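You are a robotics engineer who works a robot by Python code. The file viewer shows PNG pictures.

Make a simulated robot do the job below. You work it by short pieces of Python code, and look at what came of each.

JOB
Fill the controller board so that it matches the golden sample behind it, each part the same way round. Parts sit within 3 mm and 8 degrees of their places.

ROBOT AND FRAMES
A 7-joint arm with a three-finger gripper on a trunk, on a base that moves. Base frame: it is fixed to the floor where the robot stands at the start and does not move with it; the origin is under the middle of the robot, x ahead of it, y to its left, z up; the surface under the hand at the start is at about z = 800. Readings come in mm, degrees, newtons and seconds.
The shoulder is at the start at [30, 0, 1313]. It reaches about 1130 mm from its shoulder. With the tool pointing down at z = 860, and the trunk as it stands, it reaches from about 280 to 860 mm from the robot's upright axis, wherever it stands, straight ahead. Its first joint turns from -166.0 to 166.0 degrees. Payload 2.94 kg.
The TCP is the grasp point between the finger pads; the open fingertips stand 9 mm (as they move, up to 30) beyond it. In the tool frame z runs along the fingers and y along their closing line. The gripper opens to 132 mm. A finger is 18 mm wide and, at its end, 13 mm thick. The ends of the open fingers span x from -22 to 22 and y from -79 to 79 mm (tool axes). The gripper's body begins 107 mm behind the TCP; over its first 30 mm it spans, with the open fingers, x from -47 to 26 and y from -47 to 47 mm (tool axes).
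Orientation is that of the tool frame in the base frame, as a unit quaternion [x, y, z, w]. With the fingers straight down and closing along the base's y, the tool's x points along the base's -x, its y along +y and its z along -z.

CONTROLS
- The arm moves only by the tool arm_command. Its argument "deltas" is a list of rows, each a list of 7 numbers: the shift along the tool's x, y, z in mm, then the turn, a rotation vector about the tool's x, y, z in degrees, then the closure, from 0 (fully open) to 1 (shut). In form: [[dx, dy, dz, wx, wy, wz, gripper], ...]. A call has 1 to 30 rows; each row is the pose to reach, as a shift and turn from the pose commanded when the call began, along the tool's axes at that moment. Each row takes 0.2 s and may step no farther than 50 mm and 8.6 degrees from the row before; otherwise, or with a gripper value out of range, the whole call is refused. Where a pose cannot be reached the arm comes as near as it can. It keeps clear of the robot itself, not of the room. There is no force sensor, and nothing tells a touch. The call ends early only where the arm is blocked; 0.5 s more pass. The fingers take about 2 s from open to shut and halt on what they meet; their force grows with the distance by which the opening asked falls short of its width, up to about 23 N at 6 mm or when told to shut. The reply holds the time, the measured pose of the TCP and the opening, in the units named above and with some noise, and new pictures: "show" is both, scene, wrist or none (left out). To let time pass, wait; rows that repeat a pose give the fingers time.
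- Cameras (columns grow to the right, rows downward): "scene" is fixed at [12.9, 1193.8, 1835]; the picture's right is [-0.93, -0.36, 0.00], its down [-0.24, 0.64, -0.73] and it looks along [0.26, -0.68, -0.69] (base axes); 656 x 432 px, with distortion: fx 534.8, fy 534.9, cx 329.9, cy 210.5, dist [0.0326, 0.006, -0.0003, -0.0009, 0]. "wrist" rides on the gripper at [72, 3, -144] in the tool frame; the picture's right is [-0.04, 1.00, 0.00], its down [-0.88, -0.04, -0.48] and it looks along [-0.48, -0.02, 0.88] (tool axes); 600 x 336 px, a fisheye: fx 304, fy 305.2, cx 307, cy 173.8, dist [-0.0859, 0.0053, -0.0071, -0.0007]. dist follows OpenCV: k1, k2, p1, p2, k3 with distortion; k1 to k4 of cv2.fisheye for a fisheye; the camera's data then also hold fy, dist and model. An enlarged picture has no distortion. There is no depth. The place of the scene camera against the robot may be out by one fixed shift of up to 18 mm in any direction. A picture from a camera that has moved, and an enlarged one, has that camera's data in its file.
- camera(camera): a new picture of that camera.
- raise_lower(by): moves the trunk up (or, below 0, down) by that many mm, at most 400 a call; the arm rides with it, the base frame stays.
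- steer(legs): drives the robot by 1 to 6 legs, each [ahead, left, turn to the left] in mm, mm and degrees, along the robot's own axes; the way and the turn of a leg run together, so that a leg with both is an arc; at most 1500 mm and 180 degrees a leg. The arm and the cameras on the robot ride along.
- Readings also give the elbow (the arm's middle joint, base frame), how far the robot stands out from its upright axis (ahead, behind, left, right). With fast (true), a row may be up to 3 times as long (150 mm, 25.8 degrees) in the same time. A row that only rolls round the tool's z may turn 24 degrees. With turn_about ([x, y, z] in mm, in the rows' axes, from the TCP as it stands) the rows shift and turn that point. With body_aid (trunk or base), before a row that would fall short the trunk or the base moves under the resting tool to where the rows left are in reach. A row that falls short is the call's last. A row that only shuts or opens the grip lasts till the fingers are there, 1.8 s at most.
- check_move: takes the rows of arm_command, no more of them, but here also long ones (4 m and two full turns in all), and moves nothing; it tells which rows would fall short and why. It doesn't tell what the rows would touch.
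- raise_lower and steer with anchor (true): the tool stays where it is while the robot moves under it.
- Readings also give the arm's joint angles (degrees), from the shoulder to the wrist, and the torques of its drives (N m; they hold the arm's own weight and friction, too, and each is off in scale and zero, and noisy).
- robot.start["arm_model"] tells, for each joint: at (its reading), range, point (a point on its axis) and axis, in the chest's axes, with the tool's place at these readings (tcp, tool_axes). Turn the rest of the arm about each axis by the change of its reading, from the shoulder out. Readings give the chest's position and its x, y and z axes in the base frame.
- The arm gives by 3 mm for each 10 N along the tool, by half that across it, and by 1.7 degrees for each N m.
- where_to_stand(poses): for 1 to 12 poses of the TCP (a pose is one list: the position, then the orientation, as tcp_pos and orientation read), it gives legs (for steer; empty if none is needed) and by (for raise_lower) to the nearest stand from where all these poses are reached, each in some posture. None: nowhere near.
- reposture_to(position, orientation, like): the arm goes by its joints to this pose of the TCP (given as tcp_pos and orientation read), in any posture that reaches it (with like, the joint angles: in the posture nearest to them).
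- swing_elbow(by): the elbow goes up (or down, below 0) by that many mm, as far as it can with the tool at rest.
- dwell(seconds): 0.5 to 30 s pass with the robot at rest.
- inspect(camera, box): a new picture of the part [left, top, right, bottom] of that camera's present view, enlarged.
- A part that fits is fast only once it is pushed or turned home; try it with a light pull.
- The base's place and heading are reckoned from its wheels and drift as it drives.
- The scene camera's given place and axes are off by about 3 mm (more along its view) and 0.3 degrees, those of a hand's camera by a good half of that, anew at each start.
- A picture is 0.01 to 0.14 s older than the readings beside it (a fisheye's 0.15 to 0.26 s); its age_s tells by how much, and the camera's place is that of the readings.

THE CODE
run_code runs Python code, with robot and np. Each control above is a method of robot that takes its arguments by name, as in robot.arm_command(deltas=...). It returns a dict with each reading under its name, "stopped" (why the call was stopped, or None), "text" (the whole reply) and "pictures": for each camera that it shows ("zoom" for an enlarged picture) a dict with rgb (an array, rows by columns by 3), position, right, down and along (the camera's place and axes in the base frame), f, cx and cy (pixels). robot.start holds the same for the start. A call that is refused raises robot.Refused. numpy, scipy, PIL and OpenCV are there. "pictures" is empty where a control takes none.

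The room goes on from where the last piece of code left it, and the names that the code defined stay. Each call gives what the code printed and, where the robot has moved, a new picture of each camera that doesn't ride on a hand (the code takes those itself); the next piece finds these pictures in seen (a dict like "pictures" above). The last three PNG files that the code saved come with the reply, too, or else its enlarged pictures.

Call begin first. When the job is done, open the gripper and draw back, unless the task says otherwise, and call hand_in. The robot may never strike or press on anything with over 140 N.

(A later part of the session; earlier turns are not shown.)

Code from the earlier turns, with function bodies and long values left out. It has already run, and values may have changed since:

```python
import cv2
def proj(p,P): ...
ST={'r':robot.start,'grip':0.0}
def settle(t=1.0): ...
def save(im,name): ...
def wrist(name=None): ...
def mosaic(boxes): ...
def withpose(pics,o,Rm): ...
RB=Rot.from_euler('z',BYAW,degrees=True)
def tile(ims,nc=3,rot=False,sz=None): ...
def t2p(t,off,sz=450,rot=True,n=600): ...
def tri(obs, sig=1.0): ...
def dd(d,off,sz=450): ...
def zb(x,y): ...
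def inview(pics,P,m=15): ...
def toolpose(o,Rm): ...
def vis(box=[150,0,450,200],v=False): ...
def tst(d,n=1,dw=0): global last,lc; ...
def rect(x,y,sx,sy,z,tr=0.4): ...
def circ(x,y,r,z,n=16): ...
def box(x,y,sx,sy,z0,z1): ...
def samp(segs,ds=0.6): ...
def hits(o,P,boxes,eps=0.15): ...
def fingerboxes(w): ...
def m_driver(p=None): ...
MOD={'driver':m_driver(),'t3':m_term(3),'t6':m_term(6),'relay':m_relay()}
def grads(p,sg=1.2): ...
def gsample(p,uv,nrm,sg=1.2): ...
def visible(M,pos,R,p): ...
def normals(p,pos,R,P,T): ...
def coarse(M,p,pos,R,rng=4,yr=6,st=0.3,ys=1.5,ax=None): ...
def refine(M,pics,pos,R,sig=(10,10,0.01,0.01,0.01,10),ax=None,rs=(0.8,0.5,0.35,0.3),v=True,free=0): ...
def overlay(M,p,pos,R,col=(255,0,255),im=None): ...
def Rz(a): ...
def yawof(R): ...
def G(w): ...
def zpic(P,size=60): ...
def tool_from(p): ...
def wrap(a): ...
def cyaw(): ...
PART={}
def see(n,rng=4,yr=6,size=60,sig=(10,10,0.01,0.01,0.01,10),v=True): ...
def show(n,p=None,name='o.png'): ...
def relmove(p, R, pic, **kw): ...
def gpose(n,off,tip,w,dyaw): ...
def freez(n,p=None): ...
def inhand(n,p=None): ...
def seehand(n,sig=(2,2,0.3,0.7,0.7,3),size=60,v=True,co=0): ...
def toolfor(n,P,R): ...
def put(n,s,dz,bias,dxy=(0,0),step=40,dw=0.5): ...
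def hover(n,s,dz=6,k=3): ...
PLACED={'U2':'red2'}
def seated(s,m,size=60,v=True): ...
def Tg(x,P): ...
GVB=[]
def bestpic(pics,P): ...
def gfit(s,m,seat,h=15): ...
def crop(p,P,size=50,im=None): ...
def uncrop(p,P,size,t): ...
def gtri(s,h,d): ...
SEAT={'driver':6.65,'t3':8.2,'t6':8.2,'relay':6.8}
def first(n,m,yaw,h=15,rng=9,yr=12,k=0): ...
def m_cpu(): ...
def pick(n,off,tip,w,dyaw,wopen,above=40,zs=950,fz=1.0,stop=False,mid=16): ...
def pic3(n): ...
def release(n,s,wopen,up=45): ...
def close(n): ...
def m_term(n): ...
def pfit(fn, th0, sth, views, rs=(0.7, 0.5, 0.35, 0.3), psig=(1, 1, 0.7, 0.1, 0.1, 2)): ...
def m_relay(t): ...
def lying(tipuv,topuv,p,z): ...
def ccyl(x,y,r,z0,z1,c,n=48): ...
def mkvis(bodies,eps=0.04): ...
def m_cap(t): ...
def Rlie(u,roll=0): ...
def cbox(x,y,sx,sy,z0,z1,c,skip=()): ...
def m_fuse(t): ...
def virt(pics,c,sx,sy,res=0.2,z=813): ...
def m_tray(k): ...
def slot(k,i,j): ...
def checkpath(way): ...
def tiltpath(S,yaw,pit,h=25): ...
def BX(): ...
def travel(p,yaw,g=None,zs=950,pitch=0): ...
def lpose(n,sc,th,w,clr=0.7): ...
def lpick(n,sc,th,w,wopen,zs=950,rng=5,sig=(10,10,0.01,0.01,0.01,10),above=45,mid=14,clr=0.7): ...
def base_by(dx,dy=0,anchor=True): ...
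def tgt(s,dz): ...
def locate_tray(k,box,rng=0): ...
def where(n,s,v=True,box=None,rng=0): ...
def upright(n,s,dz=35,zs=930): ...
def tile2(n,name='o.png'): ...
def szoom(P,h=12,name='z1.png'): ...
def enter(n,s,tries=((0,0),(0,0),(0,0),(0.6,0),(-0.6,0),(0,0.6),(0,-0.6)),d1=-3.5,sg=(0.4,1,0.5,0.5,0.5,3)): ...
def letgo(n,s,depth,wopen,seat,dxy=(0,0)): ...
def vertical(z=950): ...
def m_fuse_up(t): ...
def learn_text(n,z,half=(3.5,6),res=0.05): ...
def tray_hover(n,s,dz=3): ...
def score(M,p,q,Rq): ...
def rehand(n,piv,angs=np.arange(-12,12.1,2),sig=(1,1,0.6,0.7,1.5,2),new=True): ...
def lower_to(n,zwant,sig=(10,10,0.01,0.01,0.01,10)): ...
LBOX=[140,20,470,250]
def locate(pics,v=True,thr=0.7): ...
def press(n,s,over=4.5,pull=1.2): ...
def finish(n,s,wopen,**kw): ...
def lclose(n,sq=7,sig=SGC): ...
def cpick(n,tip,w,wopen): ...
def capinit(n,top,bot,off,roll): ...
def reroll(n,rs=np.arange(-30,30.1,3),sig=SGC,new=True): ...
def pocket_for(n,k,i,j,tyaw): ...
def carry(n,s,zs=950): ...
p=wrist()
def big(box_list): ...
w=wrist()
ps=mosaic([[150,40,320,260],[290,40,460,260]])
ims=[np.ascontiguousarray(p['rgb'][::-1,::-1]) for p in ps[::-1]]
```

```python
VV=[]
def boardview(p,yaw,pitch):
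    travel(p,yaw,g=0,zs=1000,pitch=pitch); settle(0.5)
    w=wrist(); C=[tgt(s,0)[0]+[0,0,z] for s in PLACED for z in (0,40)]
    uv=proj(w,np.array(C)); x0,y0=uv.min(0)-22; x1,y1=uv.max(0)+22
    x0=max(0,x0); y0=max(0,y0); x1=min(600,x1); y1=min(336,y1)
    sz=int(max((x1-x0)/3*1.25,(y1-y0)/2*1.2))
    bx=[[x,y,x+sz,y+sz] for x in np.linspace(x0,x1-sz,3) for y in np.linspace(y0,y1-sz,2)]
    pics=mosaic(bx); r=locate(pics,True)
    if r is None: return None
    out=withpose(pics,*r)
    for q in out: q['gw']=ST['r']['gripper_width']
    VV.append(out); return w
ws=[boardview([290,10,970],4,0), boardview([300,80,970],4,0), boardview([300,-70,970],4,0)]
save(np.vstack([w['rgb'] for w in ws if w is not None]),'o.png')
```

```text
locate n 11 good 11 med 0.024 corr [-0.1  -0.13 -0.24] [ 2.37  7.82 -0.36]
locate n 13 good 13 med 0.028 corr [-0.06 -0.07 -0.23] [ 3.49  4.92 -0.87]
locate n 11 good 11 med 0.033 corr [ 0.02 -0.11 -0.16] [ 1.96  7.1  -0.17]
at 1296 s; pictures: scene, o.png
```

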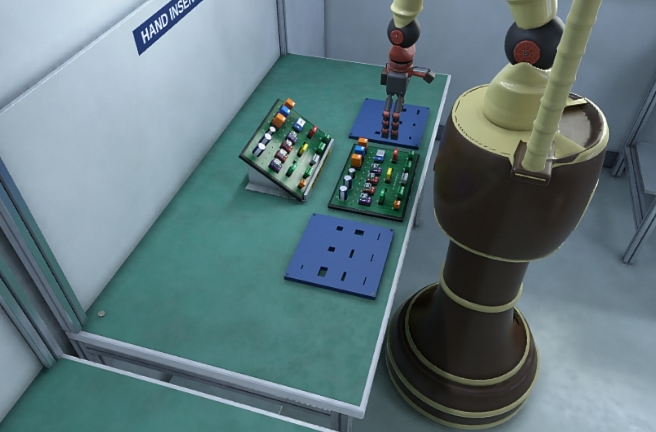

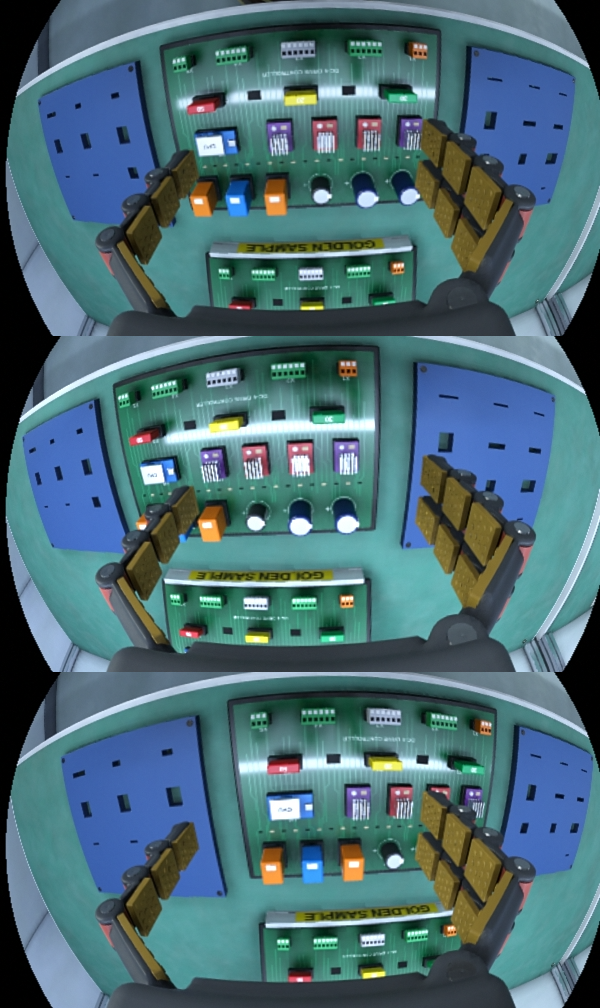

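```python
import io, contextlib
HID={1:('K2','K3'),2:('C1','C2','U1','U2'),0:('C1','U1')}
ims=[]
for s in sorted(PLACED):
    m=PART[PLACED[s]]['m']; se=SEAT.get(m,6); P,R=tgt(s,-se); M=MOD[m]
    ps=[bestpic(g,P+[0,0,18]) for i,g in enumerate(VV) if not (s in HID[i] and not(i==0))]
    q,Rq=refine(M,ps,P,R,(5,5,5,2,2,5),rs=(1.5,1,0.6,0.4,0.3),v=False)
    with contextlib.redirect_stdout(io.StringIO()):
        gq,gR,gp=gfit(s,m,se)
    e=RB.inv().apply(q-tgt(s,0)[0]); ge=RB.inv().apply(gq-tgt(s,0)[0])
    print('%s %-7s mine %s golden %s  diff %.2f mm  %.1f deg'%(s,m,np.round(e,2),np.round(ge,2),np.linalg.norm(e-ge),np.degrees((gR.inv()*Rq).magnitude())))
    p=ps[-1] if s not in ('C1','U1') else ps[1]
    ov=overlay(M,p,q,Rq); uv=proj(p,P+[0,0,18])[0].astype(int); h=105
    pad=np.pad(ov,((h,h),(h,h),(0,0))); ims.append(np.ascontiguousarray(pad[uv[1]:uv[1]+2*h,uv[0]:uv[0]+2*h][::-1,::-1]))
ims=[cv2.resize(i,(300,300)) for i in ims]+[np.zeros((300,300,3),np.uint8)]
save(np.vstack([np.hstack(ims[i*5:i*5+5]) for i in range(4)]),'o.png')
```

```text
C1 capb    mine [-0.04  0.01 -5.77] golden [-1.28 -0.56 -6.91]  diff 1.78 mm  2.1 deg
C2 capb    mine [-2.07 -0.3  -5.72] golden [-1.27 -0.21 -7.28]  diff 1.76 mm  1.8 deg
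C3 capk    mine [-0.42 -0.01 -5.58] golden [-0.42  0.04 -6.19]  diff 0.62 mm  0.8 deg
F1 f_gf    mine [ -0.02  -0.14 -10.38] golden [ -0.06  -0.14 -10.84]  diff 0.47 mm  0.4 deg
F2 f_yf    mine [  0.03   0.01 -10.6 ] golden [ -0.1   -0.14 -10.68]  diff 0.21 mm  0.5 deg
F3 f_redf  mine [ -0.05   0.13 -10.43] golden [ -0.01   0.21 -10.65]  diff 0.23 mm  0.8 deg
K1 relay   mine [-0.56  0.21 -5.27] golden [ 0.02 -0.25 -5.84]  diff 0.94 mm  0.9 deg
K2 relay   mine [-0.4   0.13 -5.46] golden [ 0.05  0.37 -5.09]  diff 0.63 mm  0.3 deg
K3 relay   mine [-0.2   0.16 -5.94] golden [ 0.15 -0.04 -6.18]  diff 0.47 mm  0.5 deg
U1 driver  mine [-0.03  0.03 -6.45] golden [ 0.18 -0.07 -6.83]  diff 0.45 mm  0.5 deg
U2 driver  mine [ 0.15 -0.19 -6.83] golden [ 0.1  -0.06 -6.63]  diff 0.24 mm  0.7 deg
U3 driver  mine [-0.02  0.06 -6.33] golden [ 0.11 -0.02 -6.67]  diff 0.37 mm  0.6 deg
U4 driver  mine [-0.02  0.02 -6.41] golden [ 0.06  0.02 -6.65]  diff 0.25 mm  0.2 deg
U5 cpu     mine [-0.2  0.2 -6.7] golden [-0.11  0.27 -6.84]  diff 0.18 mm  0.5 deg
X1 t3      mine [ 0.06 -0.34 -8.12] golden [ 0.26 -0.04 -8.17]  diff 0.36 mm  0.4 deg
X2 t6      mine [ 0.23 -0.22 -7.78] golden [ 0.16 -0.01 -7.91]  diff 0.25 mm  0.7 deg
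X3 t6      mine [ 0.21  0.18 -7.97] golden [ 0.26  0.03 -7.81]  diff 0.23 mm  0.5 deg
X4 t6      mine [ 0.2   0.29 -7.69] golden [ 0.17  0.12 -7.93]  diff 0.30 mm  0.6 deg
X5 t3      mine [ 0.27  0.47 -7.85] golden [ 0.19  0.12 -8.05]  diff 0.40 mm  1.1 deg
at 1296 s; pictures: o.png
```

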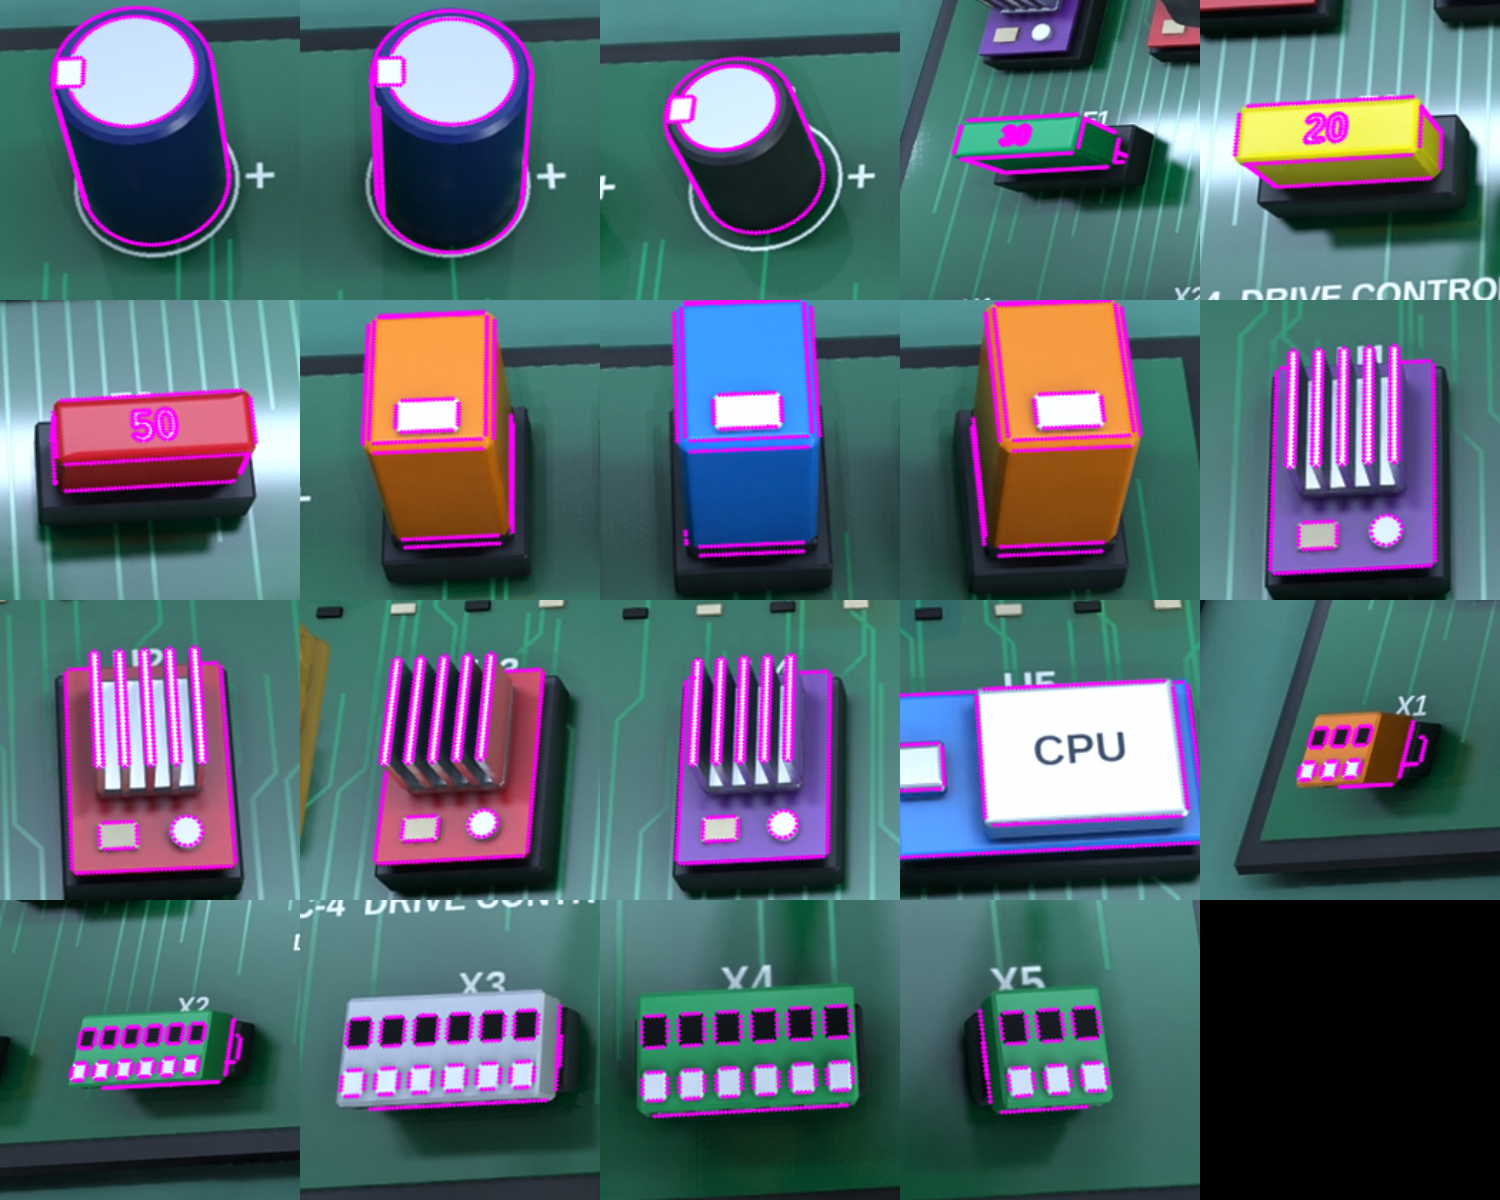

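```python
ims=[]
for s in ('C1','C2','C3'):
    m=PART[PLACED[s]]['m']; M=MOD[m]; P,R=tgt(s,-5.9)
    for nm,views in (('mine',VV[:2]),('gold',GVB)):
        ps=[bestpic(g,P+[0,0,18]) for g in views]
        q,Rq=refine(M,ps,P,R,(5,5,5,0.01,0.01,5),rs=(0.7,0.5,0.4,0.3),v=False)
        print(s,nm,np.round(RB.inv().apply(q-tgt(s,0)[0]),2),np.round((R.inv()*Rq).as_rotvec(degrees=True),1))
        p=ps[1] if nm=='mine' else ps[-1]
        ov=overlay(M,p,q,Rq); uv=proj(p,P+[0,0,22])[0].astype(int); h=125 if nm=='mine' else 90
        pad=np.pad(ov,((h,h),(h,h),(0,0))); ims.append(cv2.resize(np.ascontiguousarray(pad[uv[1]:uv[1]+2*h,uv[0]:uv[0]+2*h][::-1,::-1]),(450,450)))
save(np.vstack([np.hstack(ims[0::2]),np.hstack(ims[1::2])]),'o.png')
```

```text
C1 mine [ 0.03  0.04 -5.76] [-0.   0.  -0.7]
C1 gold [ 0.04 -0.05 -5.99] [-0.  0.  0.]
C2 mine [-0.09  0.06 -5.59] [ 0.   0.  -1.3]
C2 gold [ 0.09  0.07 -6.15] [-0.   0.   0.5]
C3 mine [-0.16  0.06 -5.5 ] [ 0.   0.  -0.1]
C3 gold [-0.06  0.07 -5.9 ] [-0.   0.  -0.8]
at 1296 s; pictures: o.png
```

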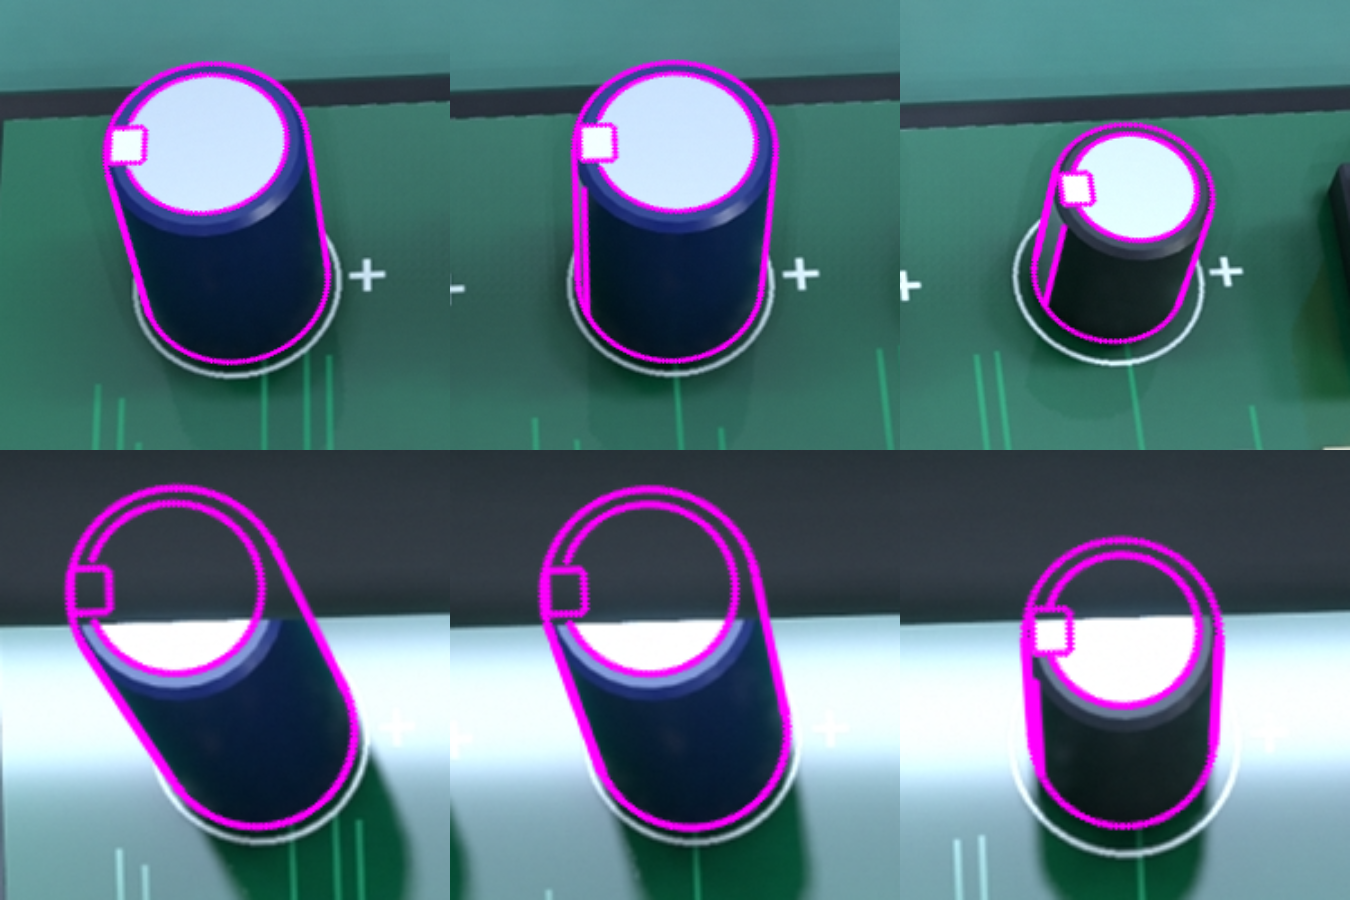

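```python
travel([330,-250,1080],0,g=0,zs=1000); robot.dwell(seconds=3)
c=robot.camera(camera='scene'); print(c['text'][:300])
A=robot.start['pictures']['scene']['rgb']; B=c['pictures']['scene']['rgb']
save(np.hstack([cv2.resize(A,None,fx=1.4,fy=1.4),cv2.resize(B,None,fx=1.4,fy=1.4)]),'cmp.png')
z=robot.inspect(camera='scene',box=[225,80,445,230])['pictures']['zoom']['rgb']; save(z,'final.png')
```

```text
taken
at 1302 s; pictures: scene, cmp.png, final.png
```

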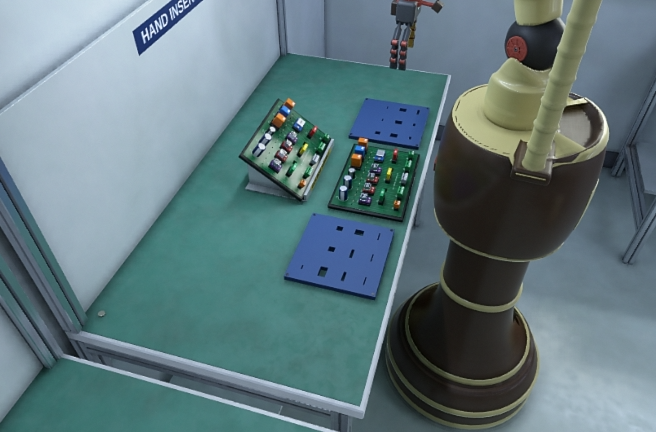

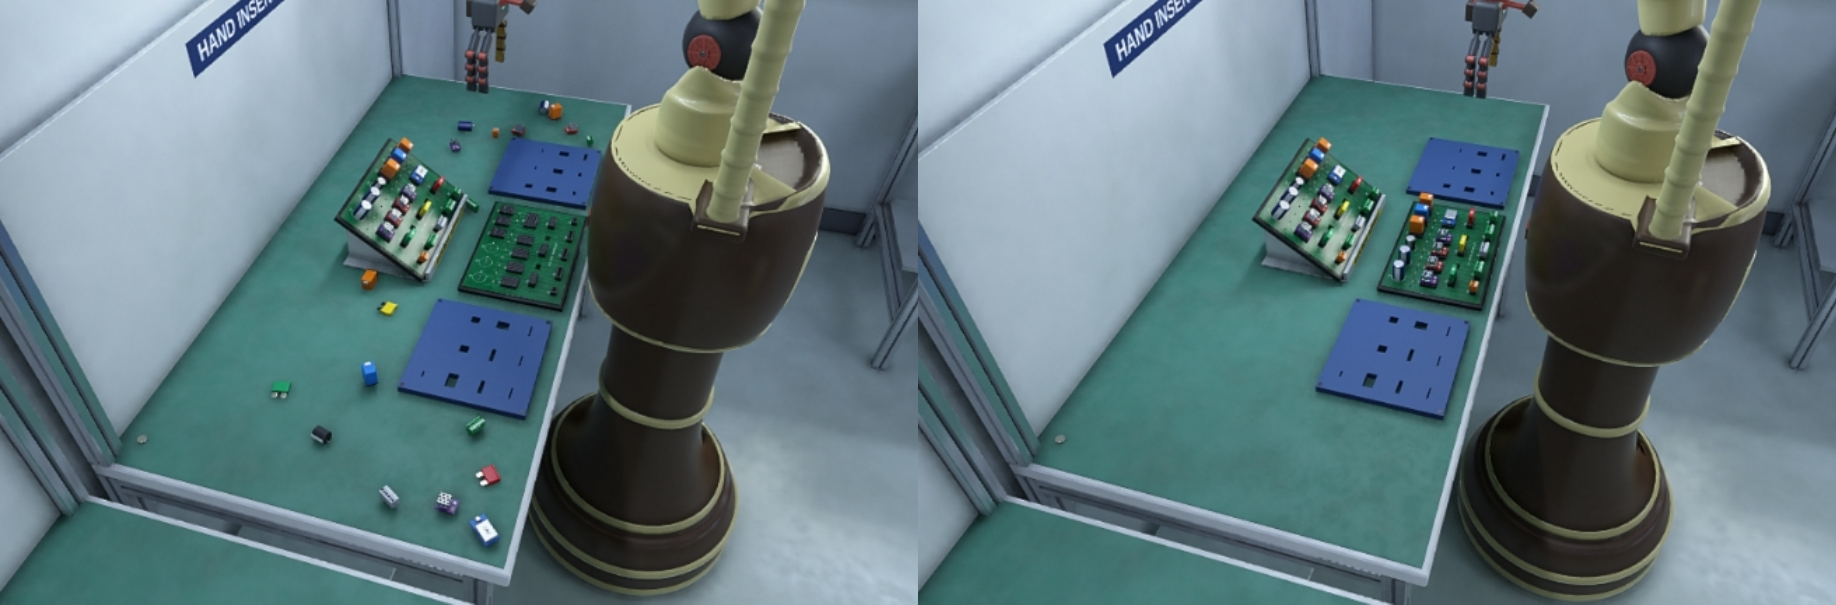

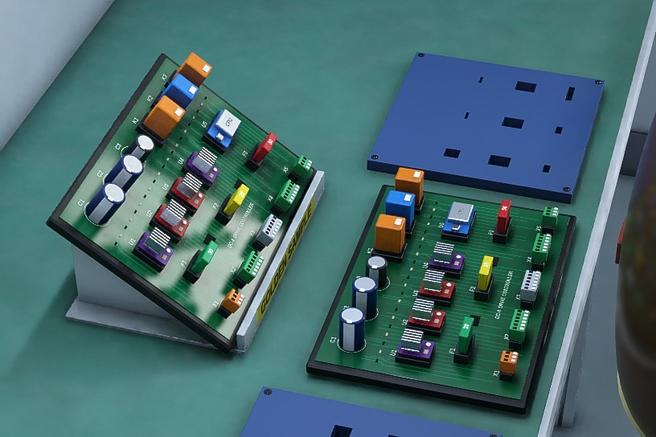

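Request:
hand_in()

```text
Handed in.
```

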